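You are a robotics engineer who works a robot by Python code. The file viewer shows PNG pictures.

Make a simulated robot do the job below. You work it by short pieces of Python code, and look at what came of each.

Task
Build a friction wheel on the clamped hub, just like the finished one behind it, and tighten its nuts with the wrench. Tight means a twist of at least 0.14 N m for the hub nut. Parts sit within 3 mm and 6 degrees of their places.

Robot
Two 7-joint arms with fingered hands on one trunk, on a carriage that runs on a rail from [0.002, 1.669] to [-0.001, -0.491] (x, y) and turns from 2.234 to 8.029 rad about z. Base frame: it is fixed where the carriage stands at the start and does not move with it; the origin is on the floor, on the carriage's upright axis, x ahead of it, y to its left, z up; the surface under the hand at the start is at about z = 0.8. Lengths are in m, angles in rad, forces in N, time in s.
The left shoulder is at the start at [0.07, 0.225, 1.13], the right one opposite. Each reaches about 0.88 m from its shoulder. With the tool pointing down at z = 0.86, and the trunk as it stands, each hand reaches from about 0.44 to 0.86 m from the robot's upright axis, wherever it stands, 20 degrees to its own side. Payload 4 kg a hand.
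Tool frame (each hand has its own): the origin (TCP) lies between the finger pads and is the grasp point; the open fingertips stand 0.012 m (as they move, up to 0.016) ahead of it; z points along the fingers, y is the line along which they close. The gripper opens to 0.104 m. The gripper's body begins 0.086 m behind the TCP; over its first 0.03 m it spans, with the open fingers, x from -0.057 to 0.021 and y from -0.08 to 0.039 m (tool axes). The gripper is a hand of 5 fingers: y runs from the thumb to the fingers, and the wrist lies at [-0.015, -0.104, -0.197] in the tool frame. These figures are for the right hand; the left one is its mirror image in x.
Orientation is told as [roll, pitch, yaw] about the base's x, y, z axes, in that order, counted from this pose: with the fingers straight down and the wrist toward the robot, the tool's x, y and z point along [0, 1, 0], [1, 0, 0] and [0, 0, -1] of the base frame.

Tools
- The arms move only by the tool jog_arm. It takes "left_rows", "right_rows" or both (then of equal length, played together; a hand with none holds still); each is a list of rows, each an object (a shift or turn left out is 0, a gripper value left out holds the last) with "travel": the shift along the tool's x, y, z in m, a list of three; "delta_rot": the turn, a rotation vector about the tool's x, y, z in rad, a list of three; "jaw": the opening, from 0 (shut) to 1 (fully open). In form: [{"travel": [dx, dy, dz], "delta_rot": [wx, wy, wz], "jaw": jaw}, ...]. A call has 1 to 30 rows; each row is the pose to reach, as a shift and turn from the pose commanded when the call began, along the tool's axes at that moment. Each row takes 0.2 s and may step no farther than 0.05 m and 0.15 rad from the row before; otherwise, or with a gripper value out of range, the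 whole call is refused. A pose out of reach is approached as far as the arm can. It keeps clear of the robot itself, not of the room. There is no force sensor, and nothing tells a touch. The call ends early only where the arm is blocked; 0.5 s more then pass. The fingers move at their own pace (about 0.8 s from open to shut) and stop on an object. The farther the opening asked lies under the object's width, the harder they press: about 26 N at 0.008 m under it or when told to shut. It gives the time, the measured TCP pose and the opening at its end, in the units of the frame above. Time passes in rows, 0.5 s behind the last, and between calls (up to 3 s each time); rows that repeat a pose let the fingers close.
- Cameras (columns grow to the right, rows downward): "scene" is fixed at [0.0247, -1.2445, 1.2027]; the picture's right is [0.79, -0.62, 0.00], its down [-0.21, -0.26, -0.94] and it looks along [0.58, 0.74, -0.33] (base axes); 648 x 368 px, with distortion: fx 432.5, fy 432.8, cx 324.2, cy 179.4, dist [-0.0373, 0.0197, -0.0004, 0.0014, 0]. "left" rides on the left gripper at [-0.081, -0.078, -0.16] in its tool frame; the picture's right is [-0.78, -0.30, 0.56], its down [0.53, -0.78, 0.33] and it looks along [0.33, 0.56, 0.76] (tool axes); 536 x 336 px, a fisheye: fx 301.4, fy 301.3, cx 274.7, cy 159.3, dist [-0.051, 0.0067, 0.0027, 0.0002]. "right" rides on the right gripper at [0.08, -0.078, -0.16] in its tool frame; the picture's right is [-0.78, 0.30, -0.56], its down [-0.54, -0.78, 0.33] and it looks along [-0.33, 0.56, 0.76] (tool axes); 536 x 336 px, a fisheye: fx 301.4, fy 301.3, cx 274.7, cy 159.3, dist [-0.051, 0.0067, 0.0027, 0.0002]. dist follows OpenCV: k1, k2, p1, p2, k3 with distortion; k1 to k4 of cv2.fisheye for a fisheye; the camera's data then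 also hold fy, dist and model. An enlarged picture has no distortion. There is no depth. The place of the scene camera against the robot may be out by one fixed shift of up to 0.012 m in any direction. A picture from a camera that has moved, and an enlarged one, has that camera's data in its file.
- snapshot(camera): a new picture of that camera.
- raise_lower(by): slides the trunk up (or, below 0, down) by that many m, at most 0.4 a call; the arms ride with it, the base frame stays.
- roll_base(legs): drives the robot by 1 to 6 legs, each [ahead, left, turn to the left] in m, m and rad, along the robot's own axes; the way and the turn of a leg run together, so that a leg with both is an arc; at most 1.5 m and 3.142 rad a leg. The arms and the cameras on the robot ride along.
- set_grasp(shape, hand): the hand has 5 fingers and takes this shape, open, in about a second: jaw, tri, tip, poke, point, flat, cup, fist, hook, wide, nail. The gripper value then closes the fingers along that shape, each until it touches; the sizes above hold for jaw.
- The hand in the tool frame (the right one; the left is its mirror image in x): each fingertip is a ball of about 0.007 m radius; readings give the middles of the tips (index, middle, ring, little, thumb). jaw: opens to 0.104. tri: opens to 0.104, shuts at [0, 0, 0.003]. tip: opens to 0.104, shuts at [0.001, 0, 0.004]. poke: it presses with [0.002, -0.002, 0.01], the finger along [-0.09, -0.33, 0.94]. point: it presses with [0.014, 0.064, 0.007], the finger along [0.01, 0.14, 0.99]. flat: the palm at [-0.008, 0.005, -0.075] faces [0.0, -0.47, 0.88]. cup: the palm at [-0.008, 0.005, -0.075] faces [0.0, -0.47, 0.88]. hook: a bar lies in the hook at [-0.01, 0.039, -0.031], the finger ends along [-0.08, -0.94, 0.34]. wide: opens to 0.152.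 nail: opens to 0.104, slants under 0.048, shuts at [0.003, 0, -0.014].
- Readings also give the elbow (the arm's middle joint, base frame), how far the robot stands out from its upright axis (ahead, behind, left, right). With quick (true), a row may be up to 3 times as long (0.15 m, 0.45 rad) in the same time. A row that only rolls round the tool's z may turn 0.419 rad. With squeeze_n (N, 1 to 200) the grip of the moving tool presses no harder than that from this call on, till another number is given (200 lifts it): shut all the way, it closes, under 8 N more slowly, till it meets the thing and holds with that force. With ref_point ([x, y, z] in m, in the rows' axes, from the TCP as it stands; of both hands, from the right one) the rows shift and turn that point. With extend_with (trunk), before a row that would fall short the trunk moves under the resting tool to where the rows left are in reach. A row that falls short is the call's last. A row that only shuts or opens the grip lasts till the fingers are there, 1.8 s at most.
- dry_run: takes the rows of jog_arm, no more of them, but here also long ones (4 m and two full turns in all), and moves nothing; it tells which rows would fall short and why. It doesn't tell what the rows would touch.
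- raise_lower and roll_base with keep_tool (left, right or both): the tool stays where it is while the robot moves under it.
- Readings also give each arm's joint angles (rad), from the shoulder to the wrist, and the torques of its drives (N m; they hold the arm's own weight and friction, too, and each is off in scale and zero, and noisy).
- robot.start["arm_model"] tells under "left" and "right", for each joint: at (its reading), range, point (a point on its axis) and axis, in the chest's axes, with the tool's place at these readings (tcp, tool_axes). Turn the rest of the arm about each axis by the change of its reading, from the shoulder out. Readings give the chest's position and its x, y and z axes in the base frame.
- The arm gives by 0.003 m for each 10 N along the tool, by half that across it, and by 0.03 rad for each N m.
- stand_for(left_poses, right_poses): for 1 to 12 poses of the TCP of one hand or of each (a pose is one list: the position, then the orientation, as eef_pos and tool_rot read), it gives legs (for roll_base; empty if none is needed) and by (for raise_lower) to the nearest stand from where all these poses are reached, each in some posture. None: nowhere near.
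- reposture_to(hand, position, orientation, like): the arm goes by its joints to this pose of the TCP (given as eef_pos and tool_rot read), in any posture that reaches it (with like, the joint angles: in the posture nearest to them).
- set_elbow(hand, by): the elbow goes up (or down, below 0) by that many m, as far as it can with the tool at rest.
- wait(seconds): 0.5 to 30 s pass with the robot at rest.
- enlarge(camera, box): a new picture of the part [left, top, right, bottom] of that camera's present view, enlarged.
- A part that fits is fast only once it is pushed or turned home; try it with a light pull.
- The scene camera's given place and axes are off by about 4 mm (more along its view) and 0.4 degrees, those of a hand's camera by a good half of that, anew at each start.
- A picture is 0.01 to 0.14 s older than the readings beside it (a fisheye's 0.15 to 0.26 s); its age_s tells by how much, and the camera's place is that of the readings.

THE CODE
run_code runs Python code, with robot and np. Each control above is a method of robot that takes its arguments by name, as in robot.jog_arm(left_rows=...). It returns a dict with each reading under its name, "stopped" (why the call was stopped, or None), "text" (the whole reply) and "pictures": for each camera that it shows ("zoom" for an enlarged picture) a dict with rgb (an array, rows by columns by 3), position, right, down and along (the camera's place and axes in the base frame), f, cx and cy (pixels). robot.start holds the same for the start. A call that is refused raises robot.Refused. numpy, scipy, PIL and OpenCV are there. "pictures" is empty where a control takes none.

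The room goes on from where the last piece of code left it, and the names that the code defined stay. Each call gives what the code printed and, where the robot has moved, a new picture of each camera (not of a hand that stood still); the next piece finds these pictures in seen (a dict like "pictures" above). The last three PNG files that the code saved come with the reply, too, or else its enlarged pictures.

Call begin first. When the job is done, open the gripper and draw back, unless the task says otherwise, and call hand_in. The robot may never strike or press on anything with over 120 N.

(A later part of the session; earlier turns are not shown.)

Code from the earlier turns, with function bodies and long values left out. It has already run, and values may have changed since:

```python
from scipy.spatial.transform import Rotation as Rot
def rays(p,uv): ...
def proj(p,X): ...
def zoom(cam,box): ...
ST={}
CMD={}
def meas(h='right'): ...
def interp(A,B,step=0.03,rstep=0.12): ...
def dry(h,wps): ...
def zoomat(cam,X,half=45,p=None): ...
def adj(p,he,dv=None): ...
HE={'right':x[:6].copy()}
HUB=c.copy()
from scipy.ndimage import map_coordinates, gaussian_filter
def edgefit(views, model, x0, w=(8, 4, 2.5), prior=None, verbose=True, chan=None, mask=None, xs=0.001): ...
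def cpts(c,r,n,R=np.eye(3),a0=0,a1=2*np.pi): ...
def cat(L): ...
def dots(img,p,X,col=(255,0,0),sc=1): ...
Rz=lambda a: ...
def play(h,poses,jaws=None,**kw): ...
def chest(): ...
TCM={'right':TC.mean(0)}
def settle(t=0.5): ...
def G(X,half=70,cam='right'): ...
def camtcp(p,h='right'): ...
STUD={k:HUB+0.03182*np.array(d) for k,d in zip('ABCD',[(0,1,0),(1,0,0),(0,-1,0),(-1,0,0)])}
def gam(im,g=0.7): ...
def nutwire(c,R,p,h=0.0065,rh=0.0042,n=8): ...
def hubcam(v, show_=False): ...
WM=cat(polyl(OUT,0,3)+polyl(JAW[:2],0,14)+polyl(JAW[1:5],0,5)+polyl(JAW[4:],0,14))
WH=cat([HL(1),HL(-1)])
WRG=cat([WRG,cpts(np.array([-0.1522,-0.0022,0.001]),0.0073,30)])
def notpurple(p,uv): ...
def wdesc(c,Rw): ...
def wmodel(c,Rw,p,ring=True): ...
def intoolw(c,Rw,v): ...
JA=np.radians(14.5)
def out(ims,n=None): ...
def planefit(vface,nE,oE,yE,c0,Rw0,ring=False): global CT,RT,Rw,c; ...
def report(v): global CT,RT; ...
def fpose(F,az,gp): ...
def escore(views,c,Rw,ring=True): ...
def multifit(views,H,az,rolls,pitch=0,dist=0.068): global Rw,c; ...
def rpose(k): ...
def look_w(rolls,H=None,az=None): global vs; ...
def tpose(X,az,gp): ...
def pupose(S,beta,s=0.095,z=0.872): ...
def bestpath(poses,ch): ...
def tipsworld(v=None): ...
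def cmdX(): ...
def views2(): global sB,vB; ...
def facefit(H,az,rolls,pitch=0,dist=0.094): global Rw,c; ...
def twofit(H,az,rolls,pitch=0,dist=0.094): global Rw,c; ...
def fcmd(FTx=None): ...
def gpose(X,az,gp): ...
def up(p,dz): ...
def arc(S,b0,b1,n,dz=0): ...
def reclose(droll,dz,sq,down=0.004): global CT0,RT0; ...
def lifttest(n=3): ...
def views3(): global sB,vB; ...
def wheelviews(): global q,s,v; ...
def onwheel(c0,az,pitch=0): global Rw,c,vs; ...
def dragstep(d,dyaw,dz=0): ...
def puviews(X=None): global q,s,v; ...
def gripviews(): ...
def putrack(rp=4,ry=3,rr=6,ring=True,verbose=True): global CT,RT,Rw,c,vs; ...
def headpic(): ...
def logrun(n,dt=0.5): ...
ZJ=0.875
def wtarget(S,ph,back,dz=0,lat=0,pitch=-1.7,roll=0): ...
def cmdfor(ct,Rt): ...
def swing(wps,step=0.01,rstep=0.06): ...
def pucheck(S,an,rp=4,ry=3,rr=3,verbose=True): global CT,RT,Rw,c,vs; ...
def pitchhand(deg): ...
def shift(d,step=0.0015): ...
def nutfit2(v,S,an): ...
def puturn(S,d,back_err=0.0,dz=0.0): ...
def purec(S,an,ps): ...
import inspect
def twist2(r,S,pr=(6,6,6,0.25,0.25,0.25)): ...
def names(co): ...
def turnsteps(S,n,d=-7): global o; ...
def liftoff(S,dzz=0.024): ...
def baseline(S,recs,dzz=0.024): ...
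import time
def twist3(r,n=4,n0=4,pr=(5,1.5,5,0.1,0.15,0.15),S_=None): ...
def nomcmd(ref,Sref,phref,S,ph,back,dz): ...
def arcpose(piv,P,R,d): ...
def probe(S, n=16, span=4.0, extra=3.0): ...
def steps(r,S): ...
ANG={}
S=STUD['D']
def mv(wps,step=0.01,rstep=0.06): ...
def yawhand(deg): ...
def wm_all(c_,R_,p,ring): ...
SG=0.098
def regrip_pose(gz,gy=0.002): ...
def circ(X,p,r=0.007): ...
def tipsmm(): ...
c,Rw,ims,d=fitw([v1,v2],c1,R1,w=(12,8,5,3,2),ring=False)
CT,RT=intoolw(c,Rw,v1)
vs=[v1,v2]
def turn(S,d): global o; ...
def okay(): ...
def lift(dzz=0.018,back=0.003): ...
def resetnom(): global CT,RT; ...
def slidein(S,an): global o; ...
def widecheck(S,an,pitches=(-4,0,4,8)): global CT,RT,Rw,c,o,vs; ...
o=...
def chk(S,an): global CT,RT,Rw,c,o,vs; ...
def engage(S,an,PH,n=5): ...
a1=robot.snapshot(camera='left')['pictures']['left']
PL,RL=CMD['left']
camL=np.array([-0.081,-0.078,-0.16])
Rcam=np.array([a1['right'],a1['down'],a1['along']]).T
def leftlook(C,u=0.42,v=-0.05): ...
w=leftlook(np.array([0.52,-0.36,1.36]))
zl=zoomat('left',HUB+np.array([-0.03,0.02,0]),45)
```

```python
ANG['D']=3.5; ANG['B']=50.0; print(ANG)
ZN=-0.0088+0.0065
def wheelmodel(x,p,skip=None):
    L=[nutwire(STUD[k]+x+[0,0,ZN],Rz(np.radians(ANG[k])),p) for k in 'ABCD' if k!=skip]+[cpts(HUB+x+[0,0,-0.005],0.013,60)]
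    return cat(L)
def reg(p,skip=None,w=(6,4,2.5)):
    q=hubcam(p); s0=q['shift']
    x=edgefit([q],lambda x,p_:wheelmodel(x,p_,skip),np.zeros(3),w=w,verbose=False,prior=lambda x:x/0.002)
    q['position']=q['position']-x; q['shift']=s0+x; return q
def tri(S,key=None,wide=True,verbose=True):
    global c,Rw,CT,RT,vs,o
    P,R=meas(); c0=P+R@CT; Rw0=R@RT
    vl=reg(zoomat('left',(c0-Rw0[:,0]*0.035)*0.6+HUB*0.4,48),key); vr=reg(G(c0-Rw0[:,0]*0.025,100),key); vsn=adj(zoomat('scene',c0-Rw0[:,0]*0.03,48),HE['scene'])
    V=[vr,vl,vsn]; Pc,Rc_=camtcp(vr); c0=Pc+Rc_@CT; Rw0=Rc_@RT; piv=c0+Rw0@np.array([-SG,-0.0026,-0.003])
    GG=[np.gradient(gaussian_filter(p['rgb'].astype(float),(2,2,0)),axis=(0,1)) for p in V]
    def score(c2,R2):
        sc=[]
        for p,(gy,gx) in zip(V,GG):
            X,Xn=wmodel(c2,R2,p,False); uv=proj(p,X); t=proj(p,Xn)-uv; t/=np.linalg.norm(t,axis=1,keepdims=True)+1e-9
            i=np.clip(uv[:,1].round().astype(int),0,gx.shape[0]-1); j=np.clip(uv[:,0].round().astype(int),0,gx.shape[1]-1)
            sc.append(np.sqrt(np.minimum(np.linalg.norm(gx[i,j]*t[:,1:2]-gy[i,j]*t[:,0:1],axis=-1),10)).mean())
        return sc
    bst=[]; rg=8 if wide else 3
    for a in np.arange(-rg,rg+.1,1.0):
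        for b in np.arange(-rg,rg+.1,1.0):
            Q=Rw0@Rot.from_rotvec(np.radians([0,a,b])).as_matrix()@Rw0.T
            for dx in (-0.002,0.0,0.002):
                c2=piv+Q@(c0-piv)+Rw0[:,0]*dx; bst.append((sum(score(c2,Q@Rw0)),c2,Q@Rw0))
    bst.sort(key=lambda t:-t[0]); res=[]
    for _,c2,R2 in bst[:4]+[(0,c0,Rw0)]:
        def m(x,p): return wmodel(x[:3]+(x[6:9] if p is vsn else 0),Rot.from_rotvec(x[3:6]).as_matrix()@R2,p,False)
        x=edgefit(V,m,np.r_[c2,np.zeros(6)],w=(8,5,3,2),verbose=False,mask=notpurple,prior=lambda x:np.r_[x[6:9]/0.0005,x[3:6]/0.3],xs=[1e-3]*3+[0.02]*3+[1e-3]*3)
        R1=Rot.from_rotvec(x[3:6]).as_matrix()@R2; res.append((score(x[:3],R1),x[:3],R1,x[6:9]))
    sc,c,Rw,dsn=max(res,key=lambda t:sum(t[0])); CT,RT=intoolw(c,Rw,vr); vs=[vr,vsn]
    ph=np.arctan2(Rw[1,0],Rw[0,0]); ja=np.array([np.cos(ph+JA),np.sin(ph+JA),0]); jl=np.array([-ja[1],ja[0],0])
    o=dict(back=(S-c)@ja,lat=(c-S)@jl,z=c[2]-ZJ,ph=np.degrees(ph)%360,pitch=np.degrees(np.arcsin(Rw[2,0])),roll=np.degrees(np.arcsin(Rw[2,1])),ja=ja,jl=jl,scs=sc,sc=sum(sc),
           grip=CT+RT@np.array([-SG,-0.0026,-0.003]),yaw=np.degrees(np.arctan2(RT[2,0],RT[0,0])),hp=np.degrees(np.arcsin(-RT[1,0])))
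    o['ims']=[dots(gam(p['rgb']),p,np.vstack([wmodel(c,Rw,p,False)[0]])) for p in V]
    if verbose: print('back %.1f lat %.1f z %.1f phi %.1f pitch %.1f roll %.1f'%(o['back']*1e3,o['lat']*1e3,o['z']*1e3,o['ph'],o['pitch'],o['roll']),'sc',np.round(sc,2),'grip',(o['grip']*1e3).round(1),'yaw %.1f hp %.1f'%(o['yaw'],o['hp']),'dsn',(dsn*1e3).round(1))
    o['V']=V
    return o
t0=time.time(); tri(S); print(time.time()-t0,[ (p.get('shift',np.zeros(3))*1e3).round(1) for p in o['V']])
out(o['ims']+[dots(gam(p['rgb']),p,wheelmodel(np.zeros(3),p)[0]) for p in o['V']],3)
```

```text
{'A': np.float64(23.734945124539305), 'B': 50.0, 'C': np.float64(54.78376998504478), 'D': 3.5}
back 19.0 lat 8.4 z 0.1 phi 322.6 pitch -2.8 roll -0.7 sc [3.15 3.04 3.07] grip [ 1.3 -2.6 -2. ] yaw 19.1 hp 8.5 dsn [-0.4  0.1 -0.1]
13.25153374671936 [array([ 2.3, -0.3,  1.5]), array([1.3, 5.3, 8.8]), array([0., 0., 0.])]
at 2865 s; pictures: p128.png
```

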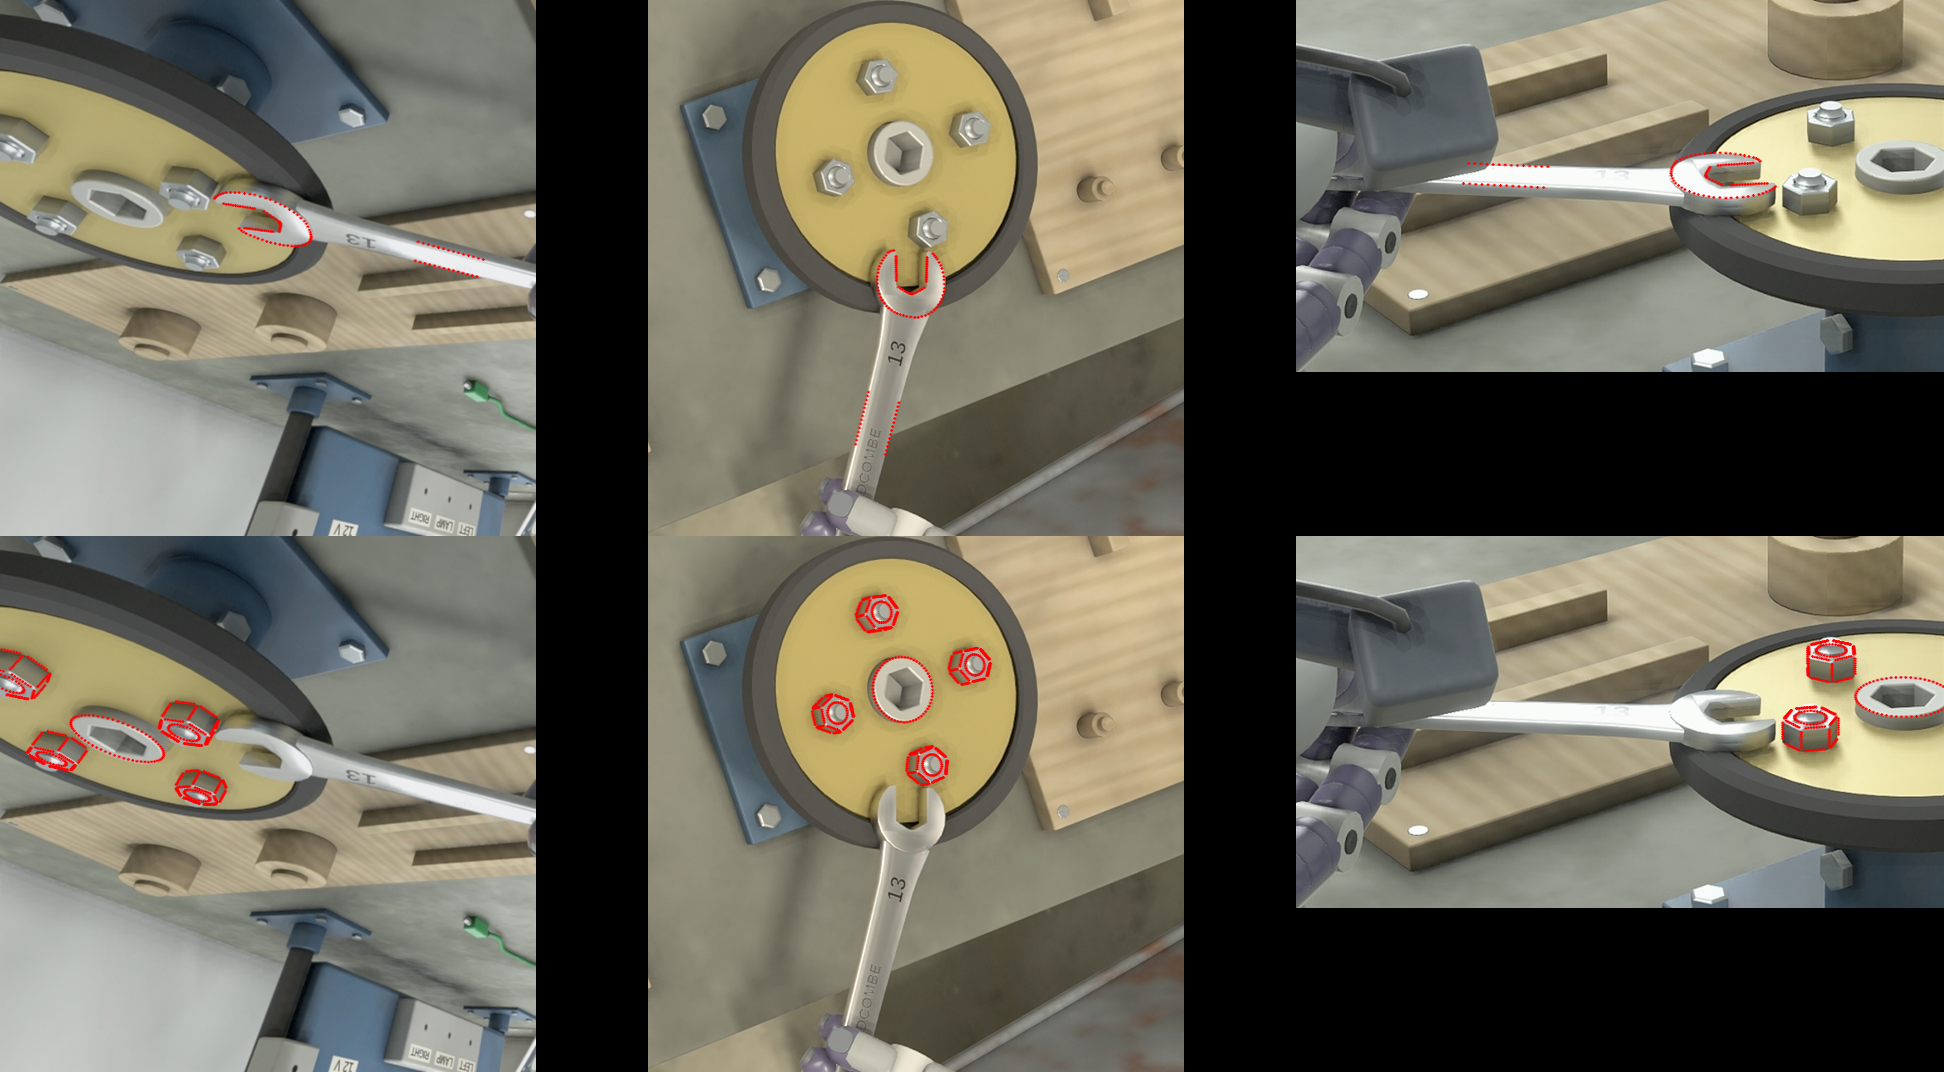

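```python
def yawhand(deg):
    P,R=CMD['right']; g=P+R@np.array([0.002,-0.002,0.002])-np.array([0.004,0.002,0]); Q=Rz(np.radians(deg)); return g+Q@(P-g),Q@R
def expect_still():
    global CT,RT
    P,R=meas(); CT=R.T@(c-P+np.array([0.0015,0.0,0.0015])); RT=R.T@Rw
mv([yawhand(8)],rstep=0.05); expect_still(); tri(S)
out(o['ims'],3)
```

```text
back 21.5 lat -10.2 z -2.9 phi 312.4 pitch -2.9 roll 1.0 sc [2.81 2.08 2.11] grip [3.3 0.1 0.5] yaw 1.1 hp 6.1 dsn [-0.8  0.  -0.6]
at 2867 s; pictures: scene, right, p129.png
```

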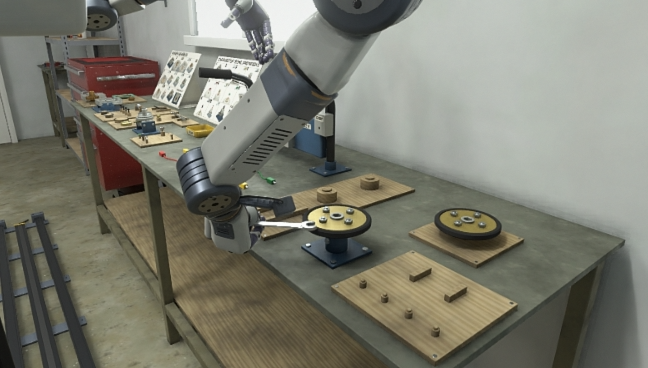

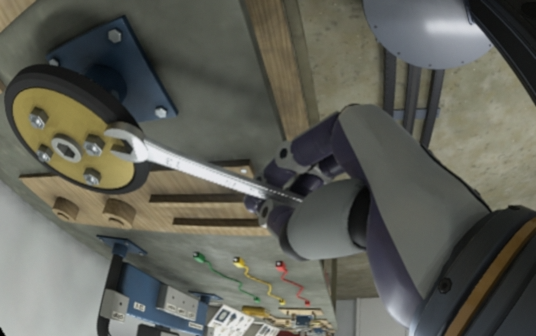

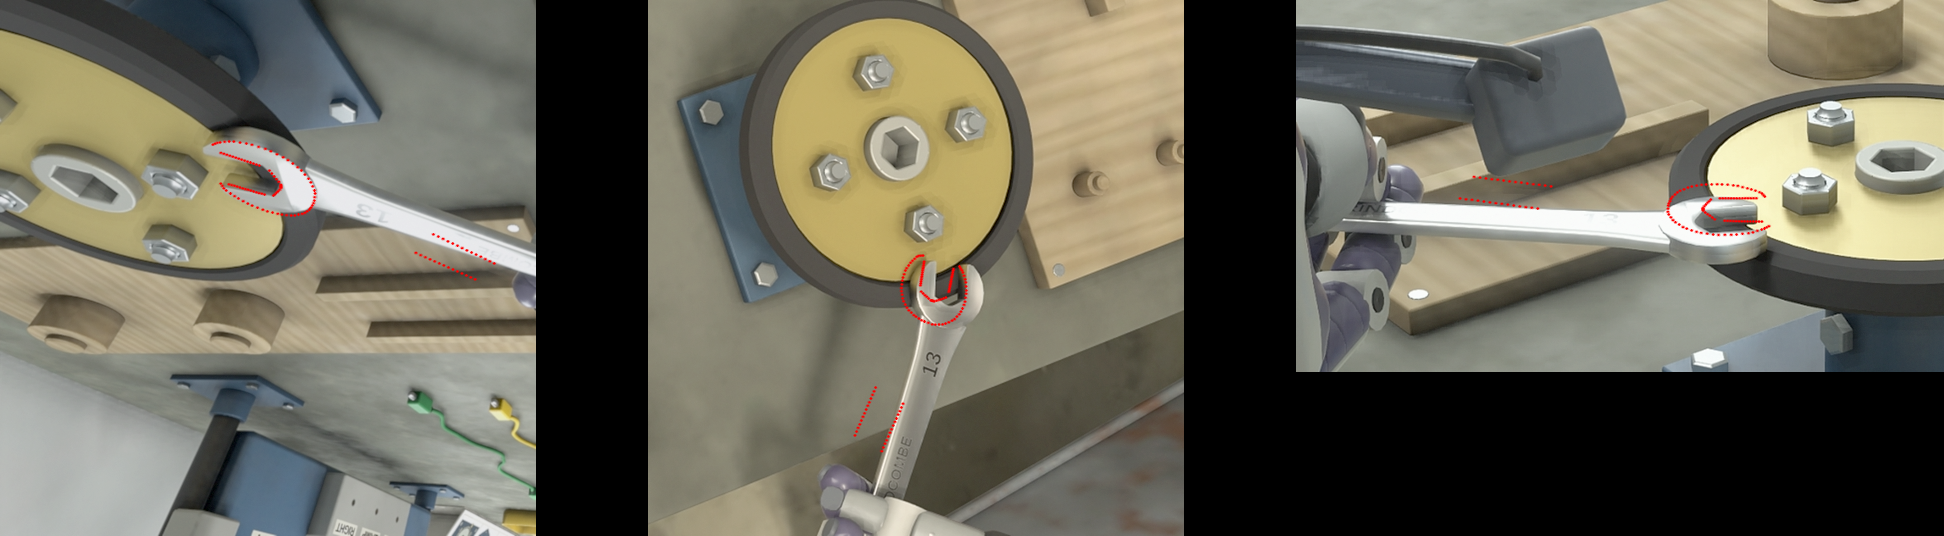

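```python
print(tipsmm(),ST['right_opening'])
P,R=meas()
g=[gam(zoomat('scene',P,27)['rgb']),gam(zoom('right',[220,135,330,245])['rgb']),gam(zoomat('left',P,32)['rgb'])]
ct,Rt=wtarget(S,320,0.023,0.0,-0.015,-1,0); CT=R.T@(ct-P+np.array([0.0015,0,0.0015])); RT=R.T@Rt
tri(S)
out(g+o['ims'],3)
```

```text
[[8.5, 3.6, 3.2], [-9.6, -5.3, -3.6], [1.4, 5.2, -1.6]] 0.0
back 24.2 lat -11.5 z 0.3 phi 320.3 pitch -0.8 roll -0.3 sc [3.14 3.03 1.9 ] grip [  5.4   2.5 -17.9] yaw 8.7 hp 9.2 dsn [-0.1  0.  -2.3]
at 2867 s; pictures: p130.png
```

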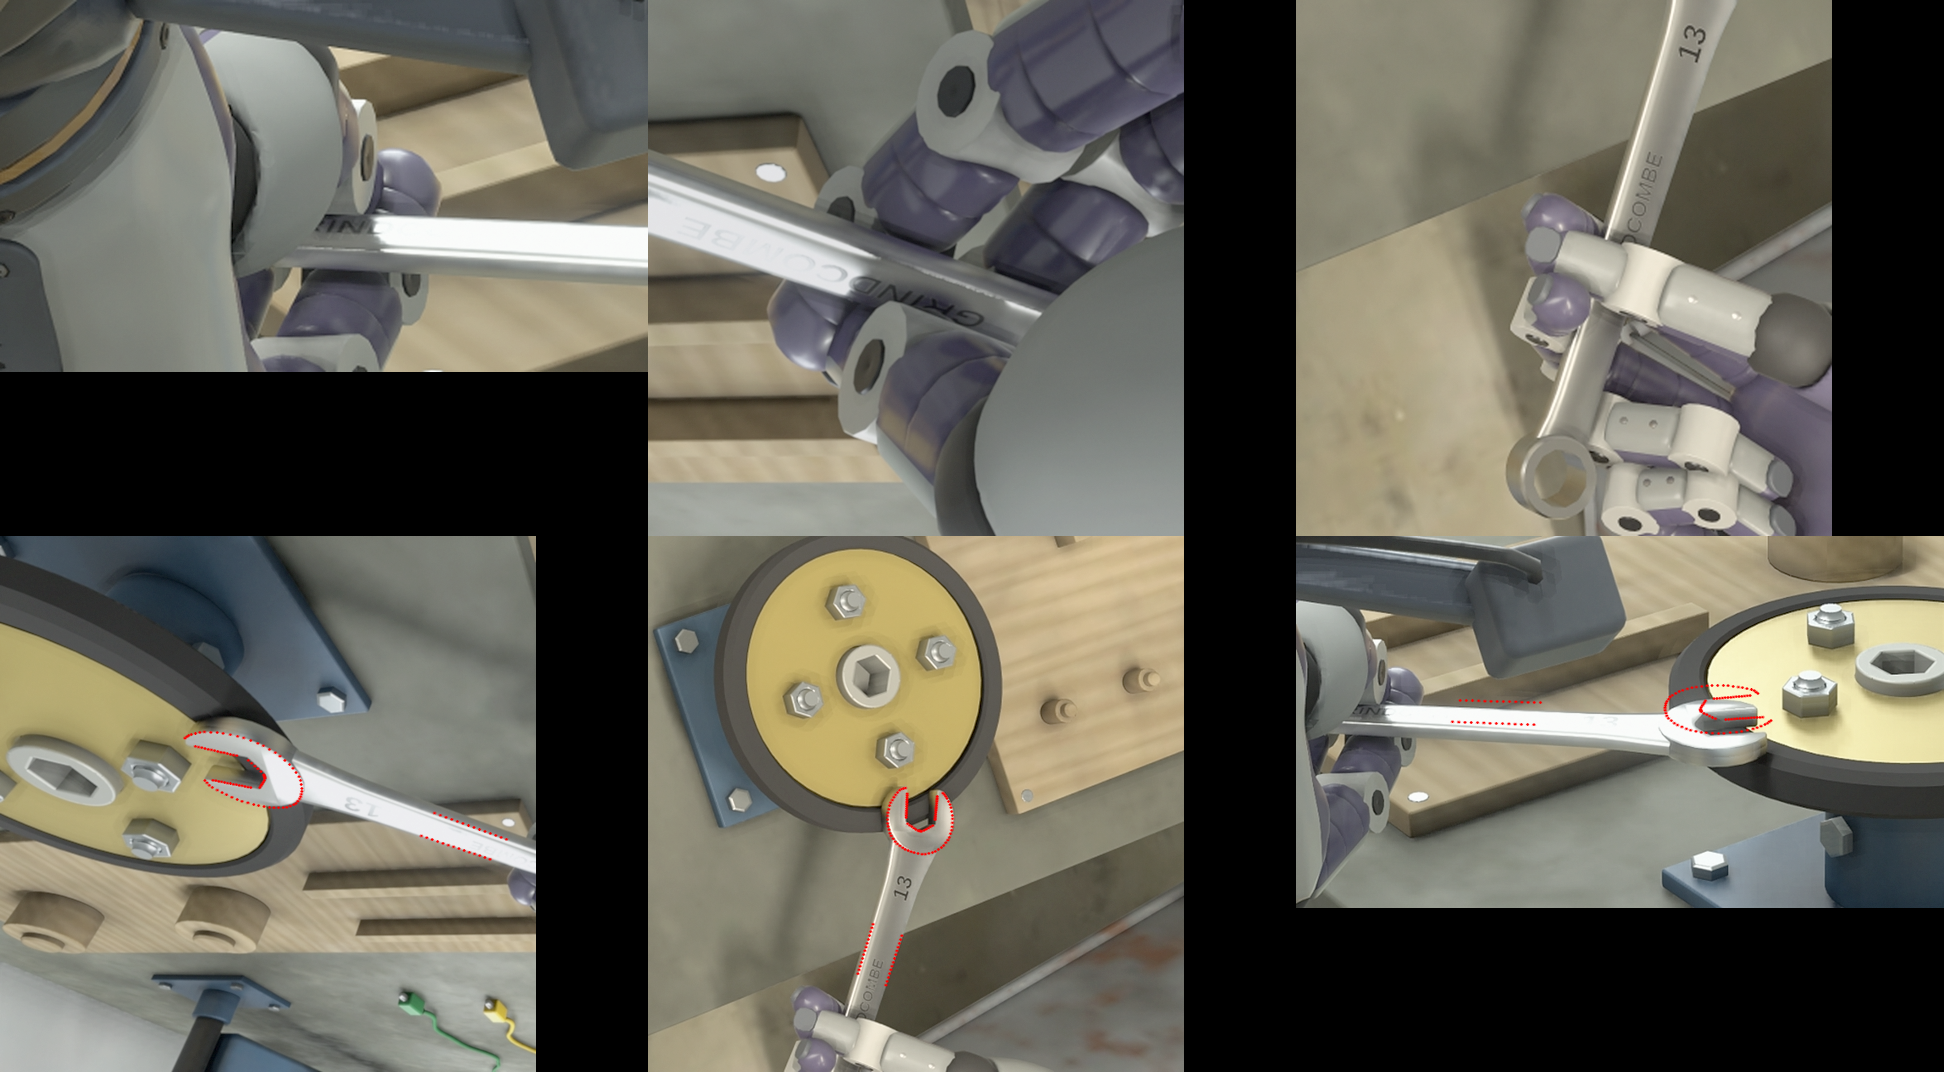

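```python
r=settle(0.5); print(r['text'][:200])
print(tipsmm(),ST['right_opening'])
P,R=meas()
g=[gam(zoomat('scene',P+np.array([0.04,-0.04,-0.02]),70)['rgb']),gam(zoom('right',[220,135,330,245])['rgb']),gam(zoomat('left',P+np.array([0.04,-0.04,-0.0]),60)['rgb'])]
out(g,3)
```

```text
time: 2867.7
left_eef_pos: [0.4882, -0.3859, 1.1721]
left_tool_rot: [-0.631, 0.597, -0.082]
left_opening: 0.1037
left_shape: jaw
left_fingertips: [[-0.0062, 0.0579, 0.0021], [0.0108, 0.0589, 0.0047], 
[[9.1, 0.4, 3.9], [-9.7, -6.0, -2.8], [0.4, 6.8, -3.0]] 0.0
at 2868 s; pictures: scene, p131.png
```

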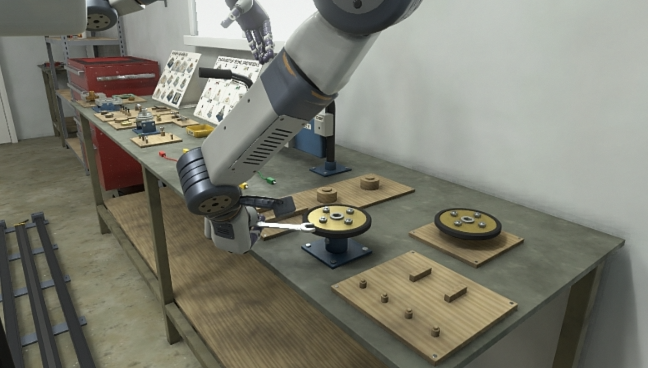

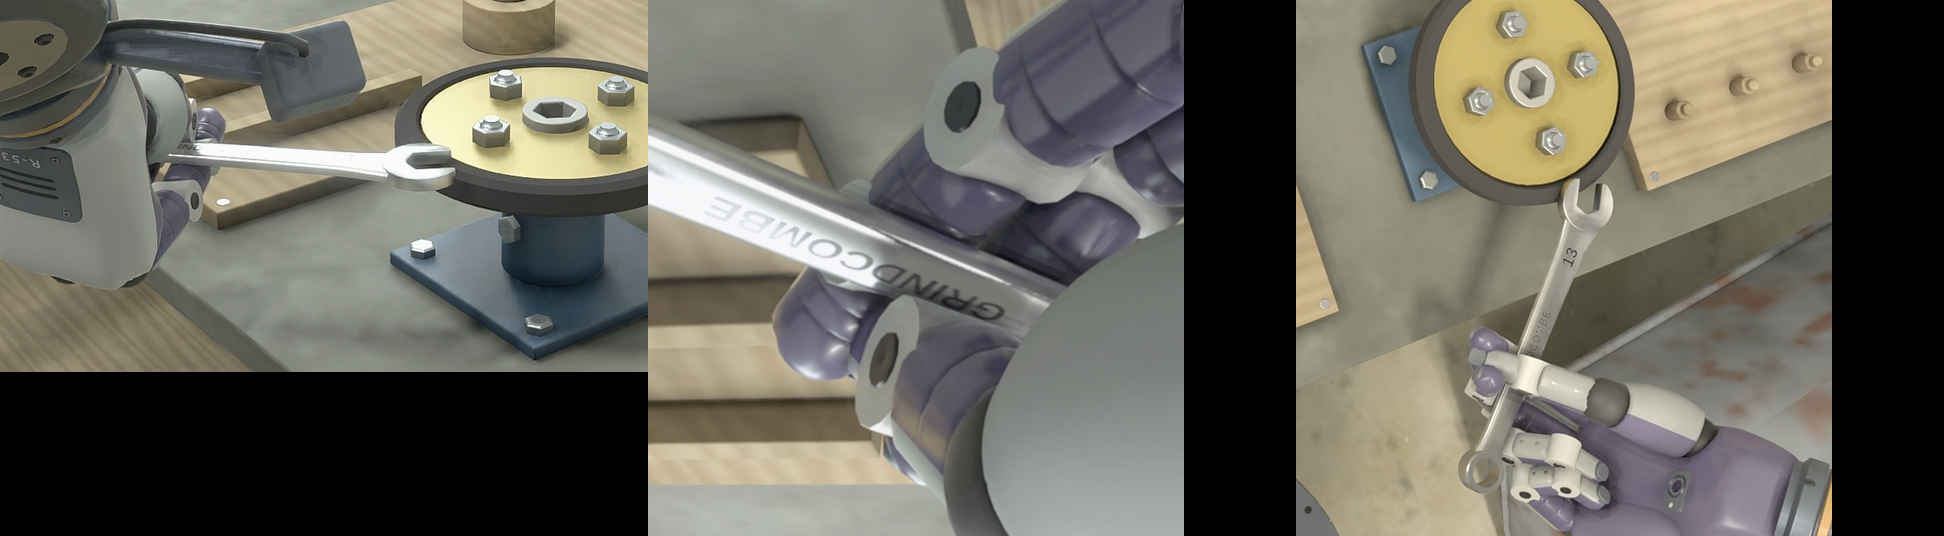

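```python
P,R=meas(); ct,Rt=wtarget(S,317,0.027,0.0,-0.022,-1,0); CT=R.T@(ct-P+np.array([0.0015,0,0.0015])); RT=R.T@Rt
tri(S); print(c,np.linalg.norm((c-HUB)[:2]))
print((np.array(ST['right_fingertips'])*1000).round(1))
out(o['ims']+[gam(zoomat('scene',c,27)['rgb']),gam(zoomat('left',P+np.array([0,-0.01,0]),26)['rgb']),gam(zoomat('scene',P,27)['rgb'])],3)
```

```text
back 26.3 lat -24.6 z 0.0 phi 315.2 pitch -1.2 roll 1.4 sc [3.12 3.01 2.04] grip [  4.4   2.6 -20.6] yaw 3.7 hp 8.3 dsn [-0.2  0.3 -2.1]
[ 0.4206 -0.6989  0.875 ] 0.06740889175776507
[[  9.1   0.4   3.9]
 [ -9.7  -6.   -2.8]
 [-26.7  -3.1 -66.7]
 [-36.8  -5.3 -71.2]
 [  0.4   6.8  -3. ]]
at 2868 s; pictures: p132.png
```

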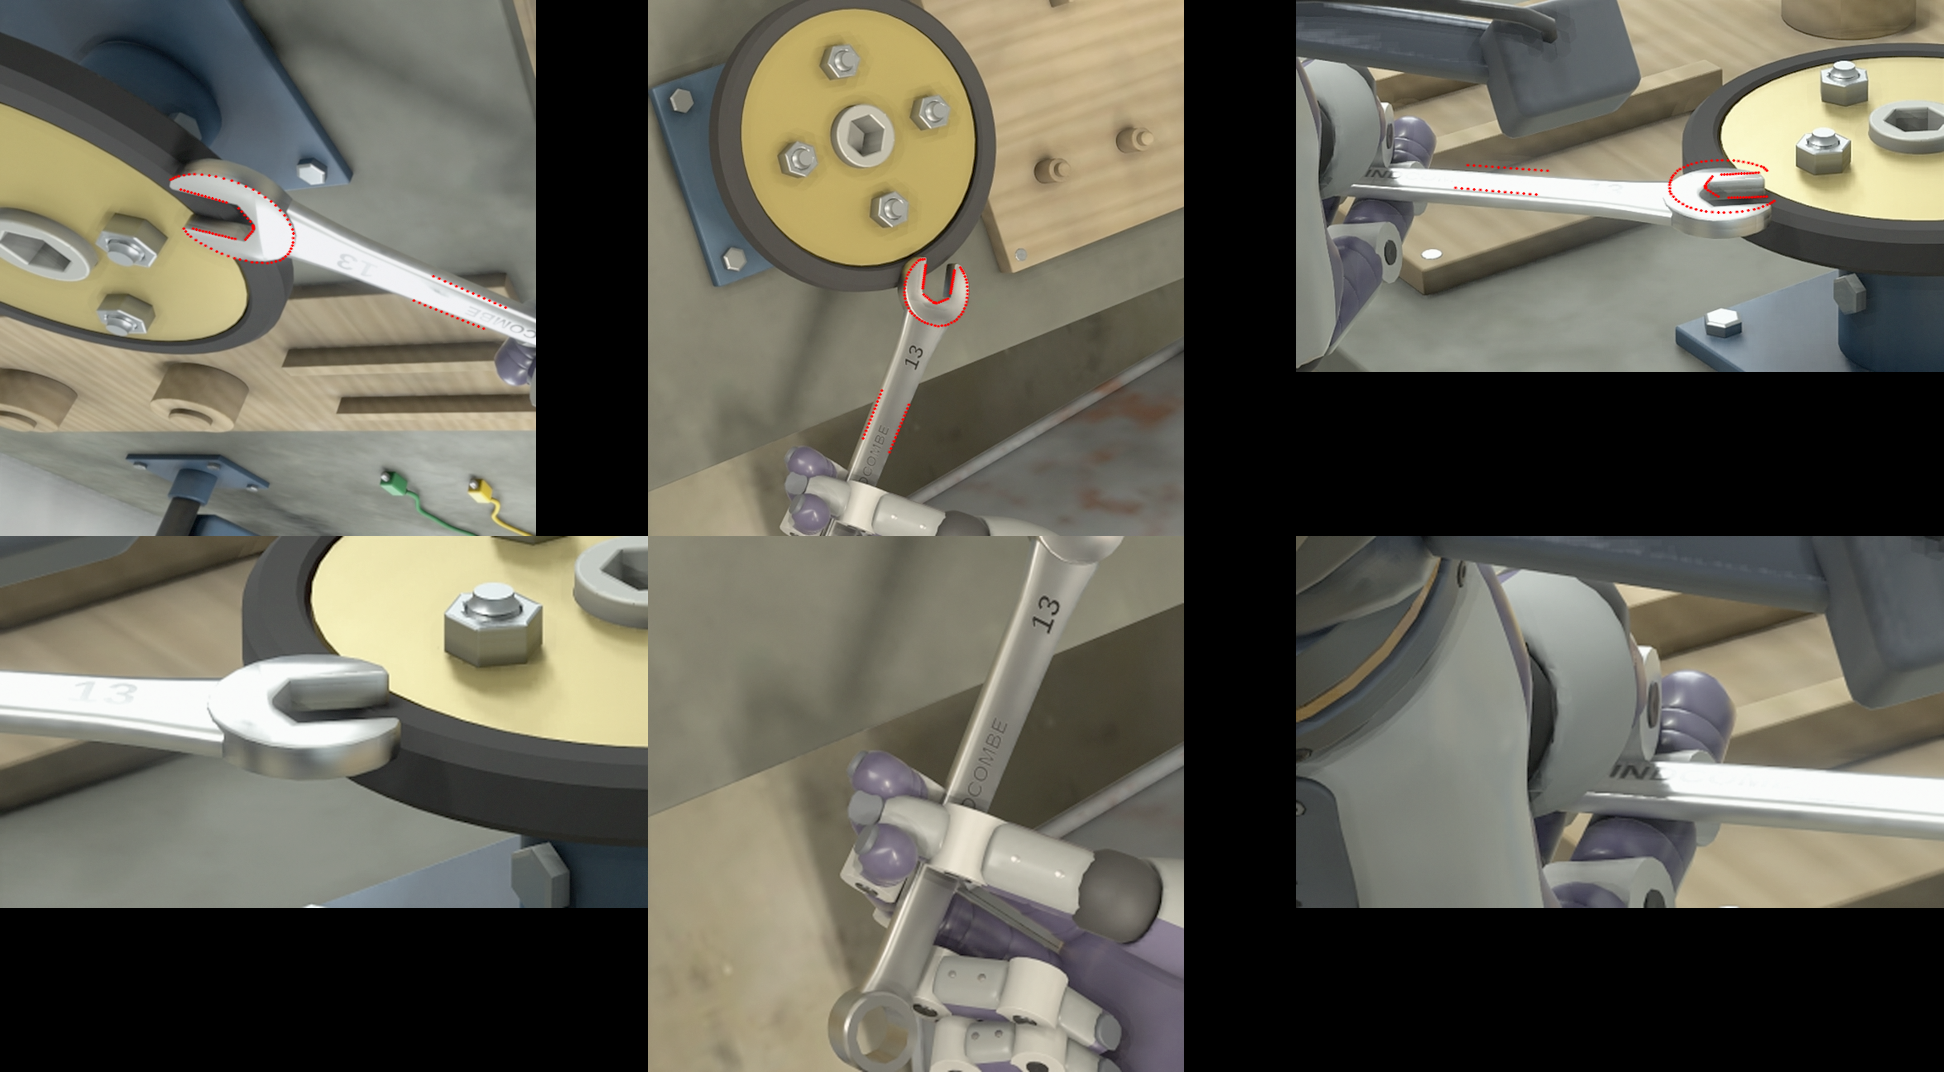

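```python
P,R=CMD['right']; dd=np.array([np.cos(np.radians(352)),np.sin(np.radians(352)),0])*0.030+np.array([0,0,0.003])
play('right',[(P+dd,R)])
print(tipsmm(),ST['right_opening'],ST['time'])
P,R=meas()
g=[gam(zoomat('scene',P+np.array([0.04,-0.04,-0.02]),70)['rgb']),gam(zoom('right',[220,135,330,245])['rgb']),gam(zoomat('left',P+np.array([0.04,-0.04,-0.0]),60)['rgb'])]
out(g,3)
```

```text
[[5.7, -2.2, 0.9], [-9.8, -7.8, -4.3], [-1.2, 11.6, -4.9]] 0.0 2869.3
at 2869 s; pictures: scene, right, p133.png
```

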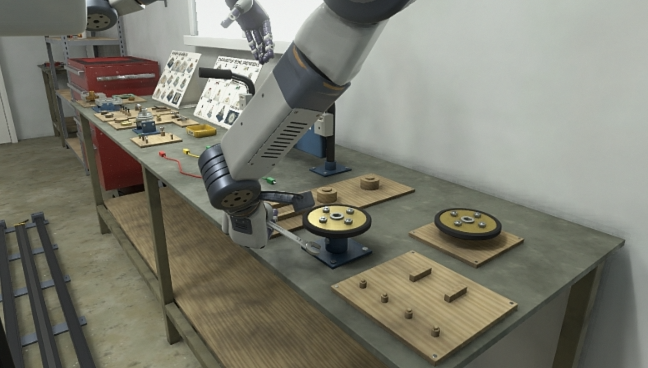

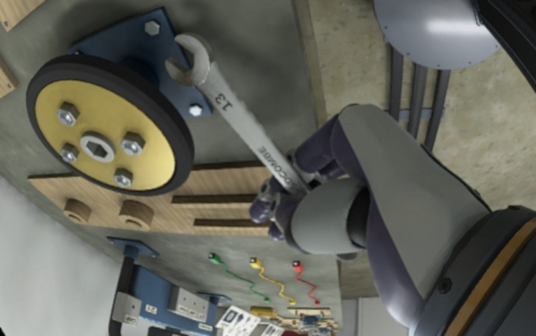

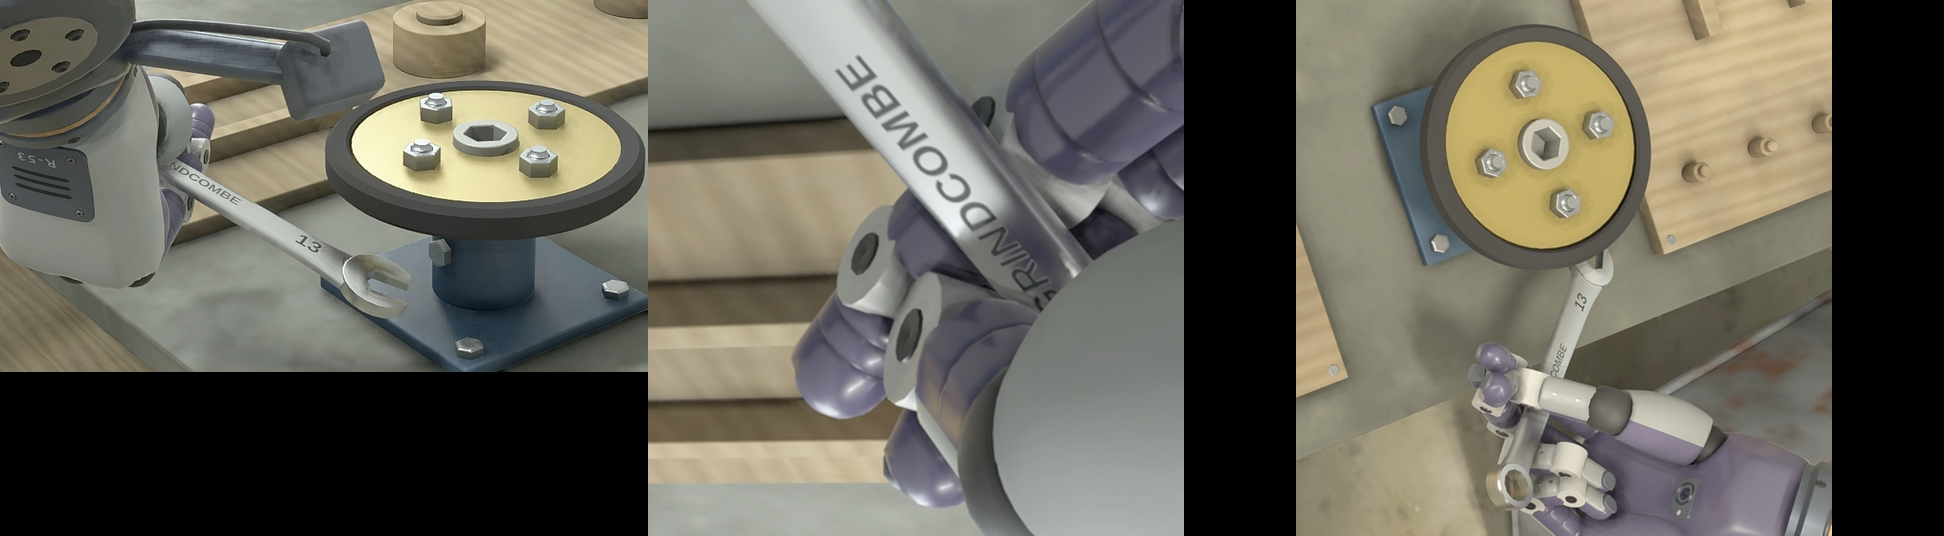

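```python
P,R=meas()
vl=reg(zoomat('left',P+np.array([0.04,-0.04,0]),60)); vr=reg(G(np.array([0.45,-0.68,0.85]),110)); vsn=adj(zoomat('scene',np.array([0.43,-0.68,0.85]),56),HE['scene'])
out([gam(p['rgb']) for p in (vr,vl,vsn)],3)
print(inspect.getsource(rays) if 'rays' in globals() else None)
print([n for n in ('triang','tri3','backproj','ray','onplane','twofit') if n in globals()])
```

```text
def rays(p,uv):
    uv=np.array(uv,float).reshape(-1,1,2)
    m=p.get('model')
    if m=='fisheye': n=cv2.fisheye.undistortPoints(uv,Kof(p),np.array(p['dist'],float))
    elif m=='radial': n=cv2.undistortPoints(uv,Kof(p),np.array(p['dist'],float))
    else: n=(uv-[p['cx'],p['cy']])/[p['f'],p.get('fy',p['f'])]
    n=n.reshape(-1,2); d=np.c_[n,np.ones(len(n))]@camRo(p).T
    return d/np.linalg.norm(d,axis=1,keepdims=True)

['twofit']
at 2869 s; pictures: p134.png
```

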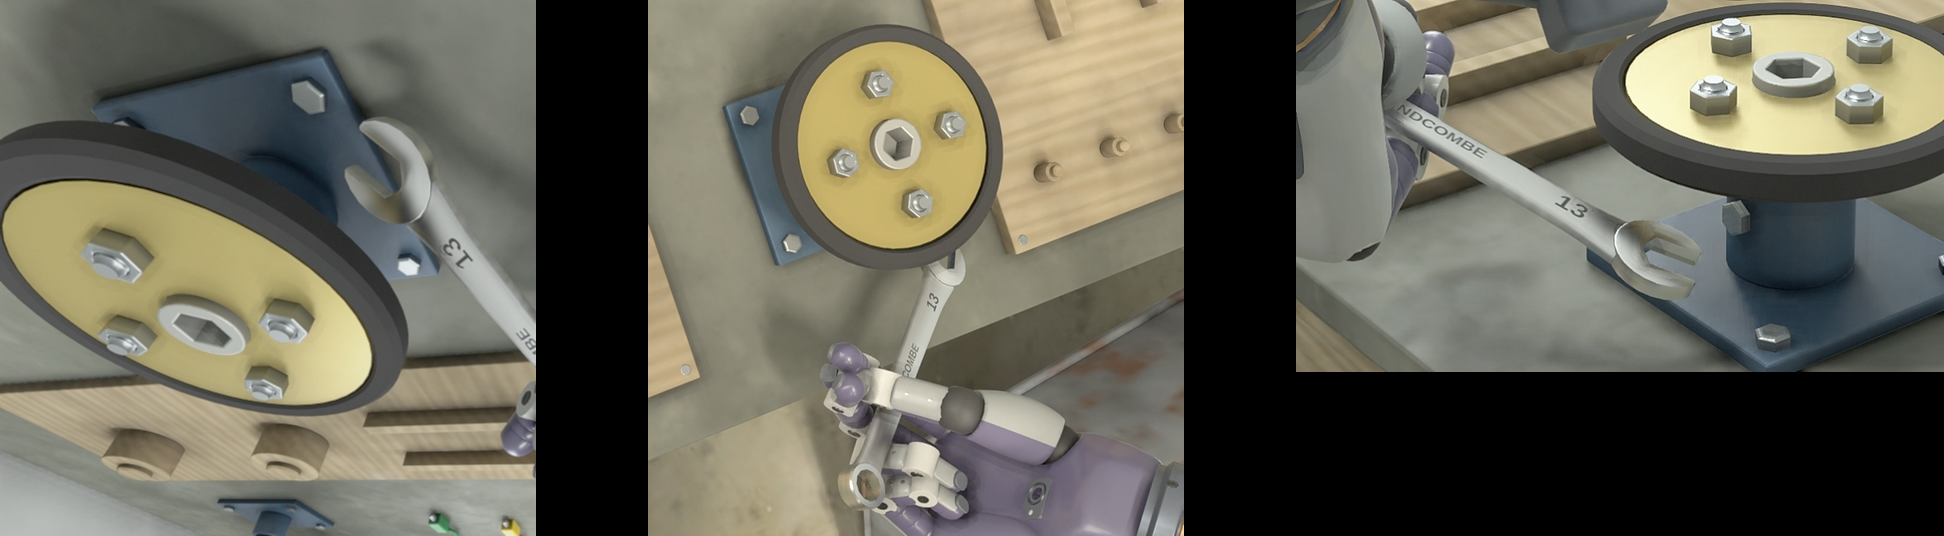

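```python
def triang(L):
    A=np.zeros((3,3)); b=np.zeros(3)
    for p,uv in L:
        d=rays(p,uv)[0]; M=np.eye(3)-np.outer(d,d); A+=M; b+=M@p['position']
    X=np.linalg.solve(A,b); return X,[np.linalg.norm(proj(p,X)[0]-uv).round(1) for p,uv in L]
Xj,e1=triang([(vr,(382,168)),(vsn,(1668-1296,258))]); X13,e2=triang([(vr,(456,253)),(vl,(933-648,301)),(vsn,(1571-1296,207))])
print(Xj,e1,X13,e2)
xd=(Xj-X13); xd/=np.linalg.norm(xd); print(np.degrees(np.arctan2(xd[1],xd[0])),np.degrees(np.arcsin(xd[2])))
def fit3(V,c2,R2,ring=False,w=(10,6,4,2.5)):
    def m(x,p):
        X,Xn=cat([WM,WH]+([WRG] if ring and p is V[1] else [])); Rr=Rot.from_rotvec(x[3:6]).as_matrix()@R2; cc=x[:3]+(x[6:9] if p is V[2] else 0); return cc+X@Rr.T,cc+Xn@Rr.T
    x=edgefit(V,m,np.r_[c2,np.zeros(6)],w=w,verbose=False,mask=notpurple,prior=lambda x:np.r_[x[6:9]/0.0005,x[3:6]/0.3],xs=[1e-3]*3+[0.02]*3+[1e-3]*3)
    R1=Rot.from_rotvec(x[3:6]).as_matrix()@R2
    return x[:3],R1,[dots(gam(p['rgb']),p,m(x,p)[0]) for p in V],escore(V,x[:3],R1,False)
res=[]
for ro in (10,25,40):
  for pit in (-14,-20):
    R2=wtarget(S,312,0,0,0,pit,ro)[1]; res.append(fit3([vr,vl,vsn],Xj,R2,True)); print(wdesc(*res[-1][:2]),np.round(res[-1][3],2))
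c,Rw,ims,_=max(res,key=lambda t:sum(t[3])); CT,RT=intoolw(c,Rw,vr); print(CT,RT.round(2))
for s_ in (0.068,0.09,0.1,0.11,0.152): print(s_,((CT+RT@np.array([-s_,-0.0026,-0.003]))*1e3).round(0),(c+Rw@np.array([-s_,-0.0026,-0.003])).round(3))
print(meas())
out(ims,3)
```

```text
[ 0.4185 -0.7177  0.8393] [np.float64(1.0), np.float64(0.9)] [ 0.401  -0.6947  0.8526] [np.float64(1.9), np.float64(1.8), np.float64(4.8)]
-52.77689759369661 -24.84791398391332
c [ 0.4209 -0.7165  0.8381] yaw -48.8 pitch(head up) -17.7 roll(+Y up) 6.0 [4.12 3.33 3.38]
c [ 0.4192 -0.7183  0.8411] yaw -47.6 pitch(head up) -19.9 roll(+Y up) 5.0 [4.12 3.8  2.9 ]
c [ 0.4193 -0.7171  0.8385] yaw -49.5 pitch(head up) -17.5 roll(+Y up) 14.1 [3.65 3.34 3.18]
c [ 0.418  -0.7191  0.841 ] yaw -47.9 pitch(head up) -19.1 roll(+Y up) 13.0 [3.56 3.82 3.01]
c [ 0.4185 -0.7194  0.8438] yaw -49.0 pitch(head up) -14.2 roll(+Y up) 32.5 [3.22 3.72 2.16]
c [ 0.4185 -0.7193  0.8436] yaw -46.3 pitch(head up) -17.3 roll(+Y up) 29.5 [3.22 3.35 2.16]
[ 0.0974  0.029  -0.0368] [[ 0.99  0.01  0.15]
 [ 0.15 -0.25 -0.96]
 [ 0.03  0.97 -0.25]]
0.068 [ 30.  22. -41.] [ 0.376 -0.669  0.856]
0.09 [  8.  19. -42.] [ 0.362 -0.653  0.862]
0.1 [ -2.  17. -42.] [ 0.356 -0.646  0.865]
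0.11 [-12.  16. -42.] [ 0.349 -0.638  0.868]
0.152 [-53.   9. -44.] [ 0.323 -0.608  0.881]
(array([ 0.3928, -0.6199,  0.8786]), array([[ 0.6418, -0.2101,  0.7375],
       [-0.7512,  0.0214,  0.6597],
       [-0.1544, -0.9774, -0.1441]]))
at 2869 s; pictures: p135.png
```

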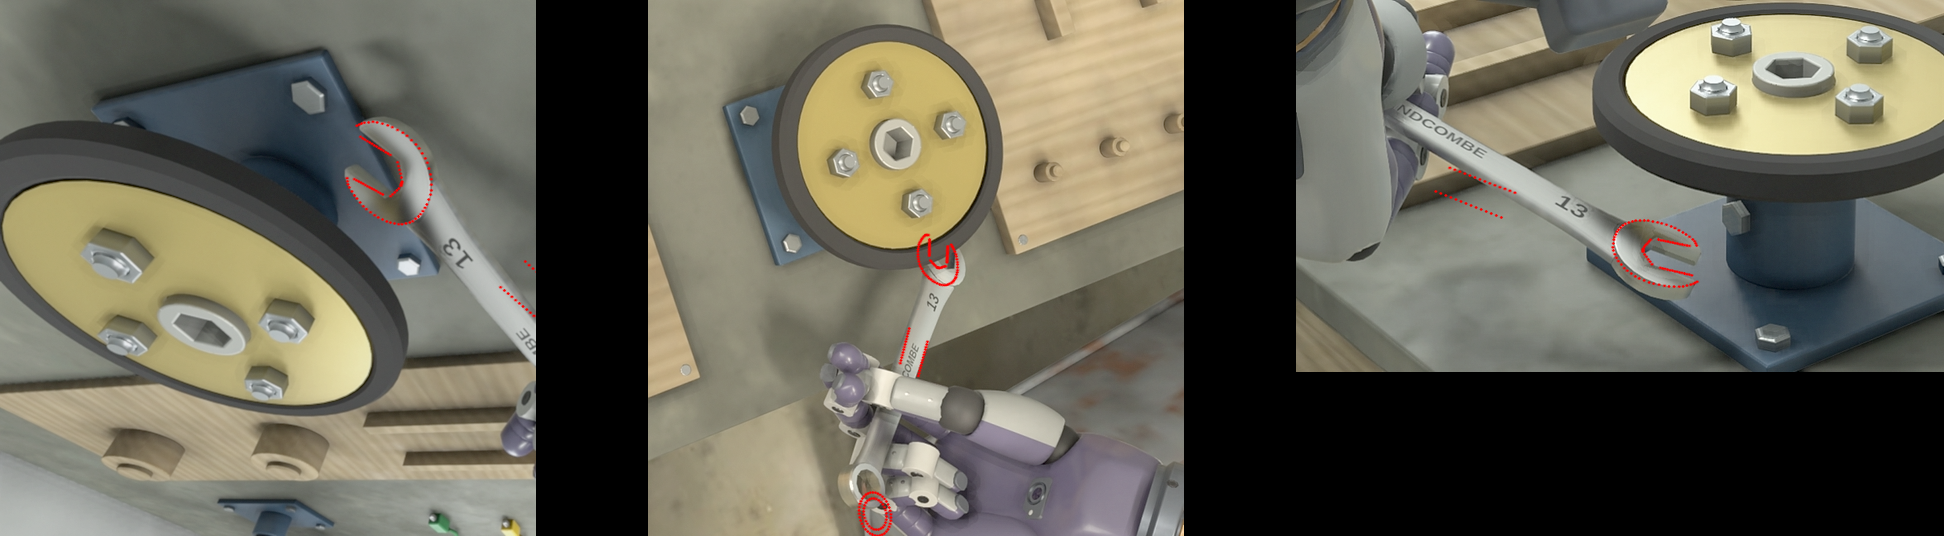

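```python
res=[]
for ph_ in (304,308):
  for pit in (-26,-30,-34):
    R2=wtarget(S,ph_,0,0,0,pit,5)[1]; res.append(fit3([vr,vl,vsn],Xj,R2,True)); print(wdesc(*res[-1][:2]),np.round(res[-1][3],2))
c,Rw,ims,_=max(res,key=lambda t:sum(t[3])); CT,RT=intoolw(c,Rw,vr); print(CT,RT.round(2))
for s_ in (0.068,0.09,0.1,0.11,0.152): print(s_,((CT+RT@np.array([-s_,-0.0026,-0.003]))*1e3).round(0),(c+Rw@np.array([-s_,-0.0026,-0.003])).round(3))
out(ims,3)
```

```text
c [ 0.4191 -0.7184  0.8409] yaw -58.0 pitch(head up) -23.2 roll(+Y up) 1.1 [4.61 4.51 3.03]
c [ 0.4187 -0.7182  0.8415] yaw -54.0 pitch(head up) -25.9 roll(+Y up) 2.7 [4.45 3.94 2.79]
c [ 0.4183 -0.7179  0.8423] yaw -55.7 pitch(head up) -32.5 roll(+Y up) 5.1 [3.6  3.29 2.34]
c [ 0.4187 -0.7182  0.8415] yaw -53.8 pitch(head up) -26.1 roll(+Y up) 2.8 [4.44 3.91 2.74]
c [ 0.4184 -0.7181  0.8419] yaw -51.9 pitch(head up) -28.6 roll(+Y up) 4.5 [4.3  3.56 2.52]
c [ 0.4189 -0.7172  0.8407] yaw -50.4 pitch(head up) -33.0 roll(+Y up) 4.4 [3.71 3.36 2.92]
[ 0.0973  0.0265 -0.0398] [[ 0.96  0.15  0.24]
 [ 0.27 -0.19 -0.95]
 [-0.1   0.97 -0.22]]
0.068 [ 31.  12. -35.] [ 0.383 -0.666  0.865]
0.09 [ 10.   6. -33.] [ 0.372 -0.649  0.874]
0.1 [  0.   3. -32.] [ 0.368 -0.641  0.878]
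0.11 [ -9.   0. -31.] [ 0.363 -0.633  0.882]
0.152 [-50. -11. -27.] [ 0.342 -0.6    0.898]
at 2869 s; pictures: p136.png
```

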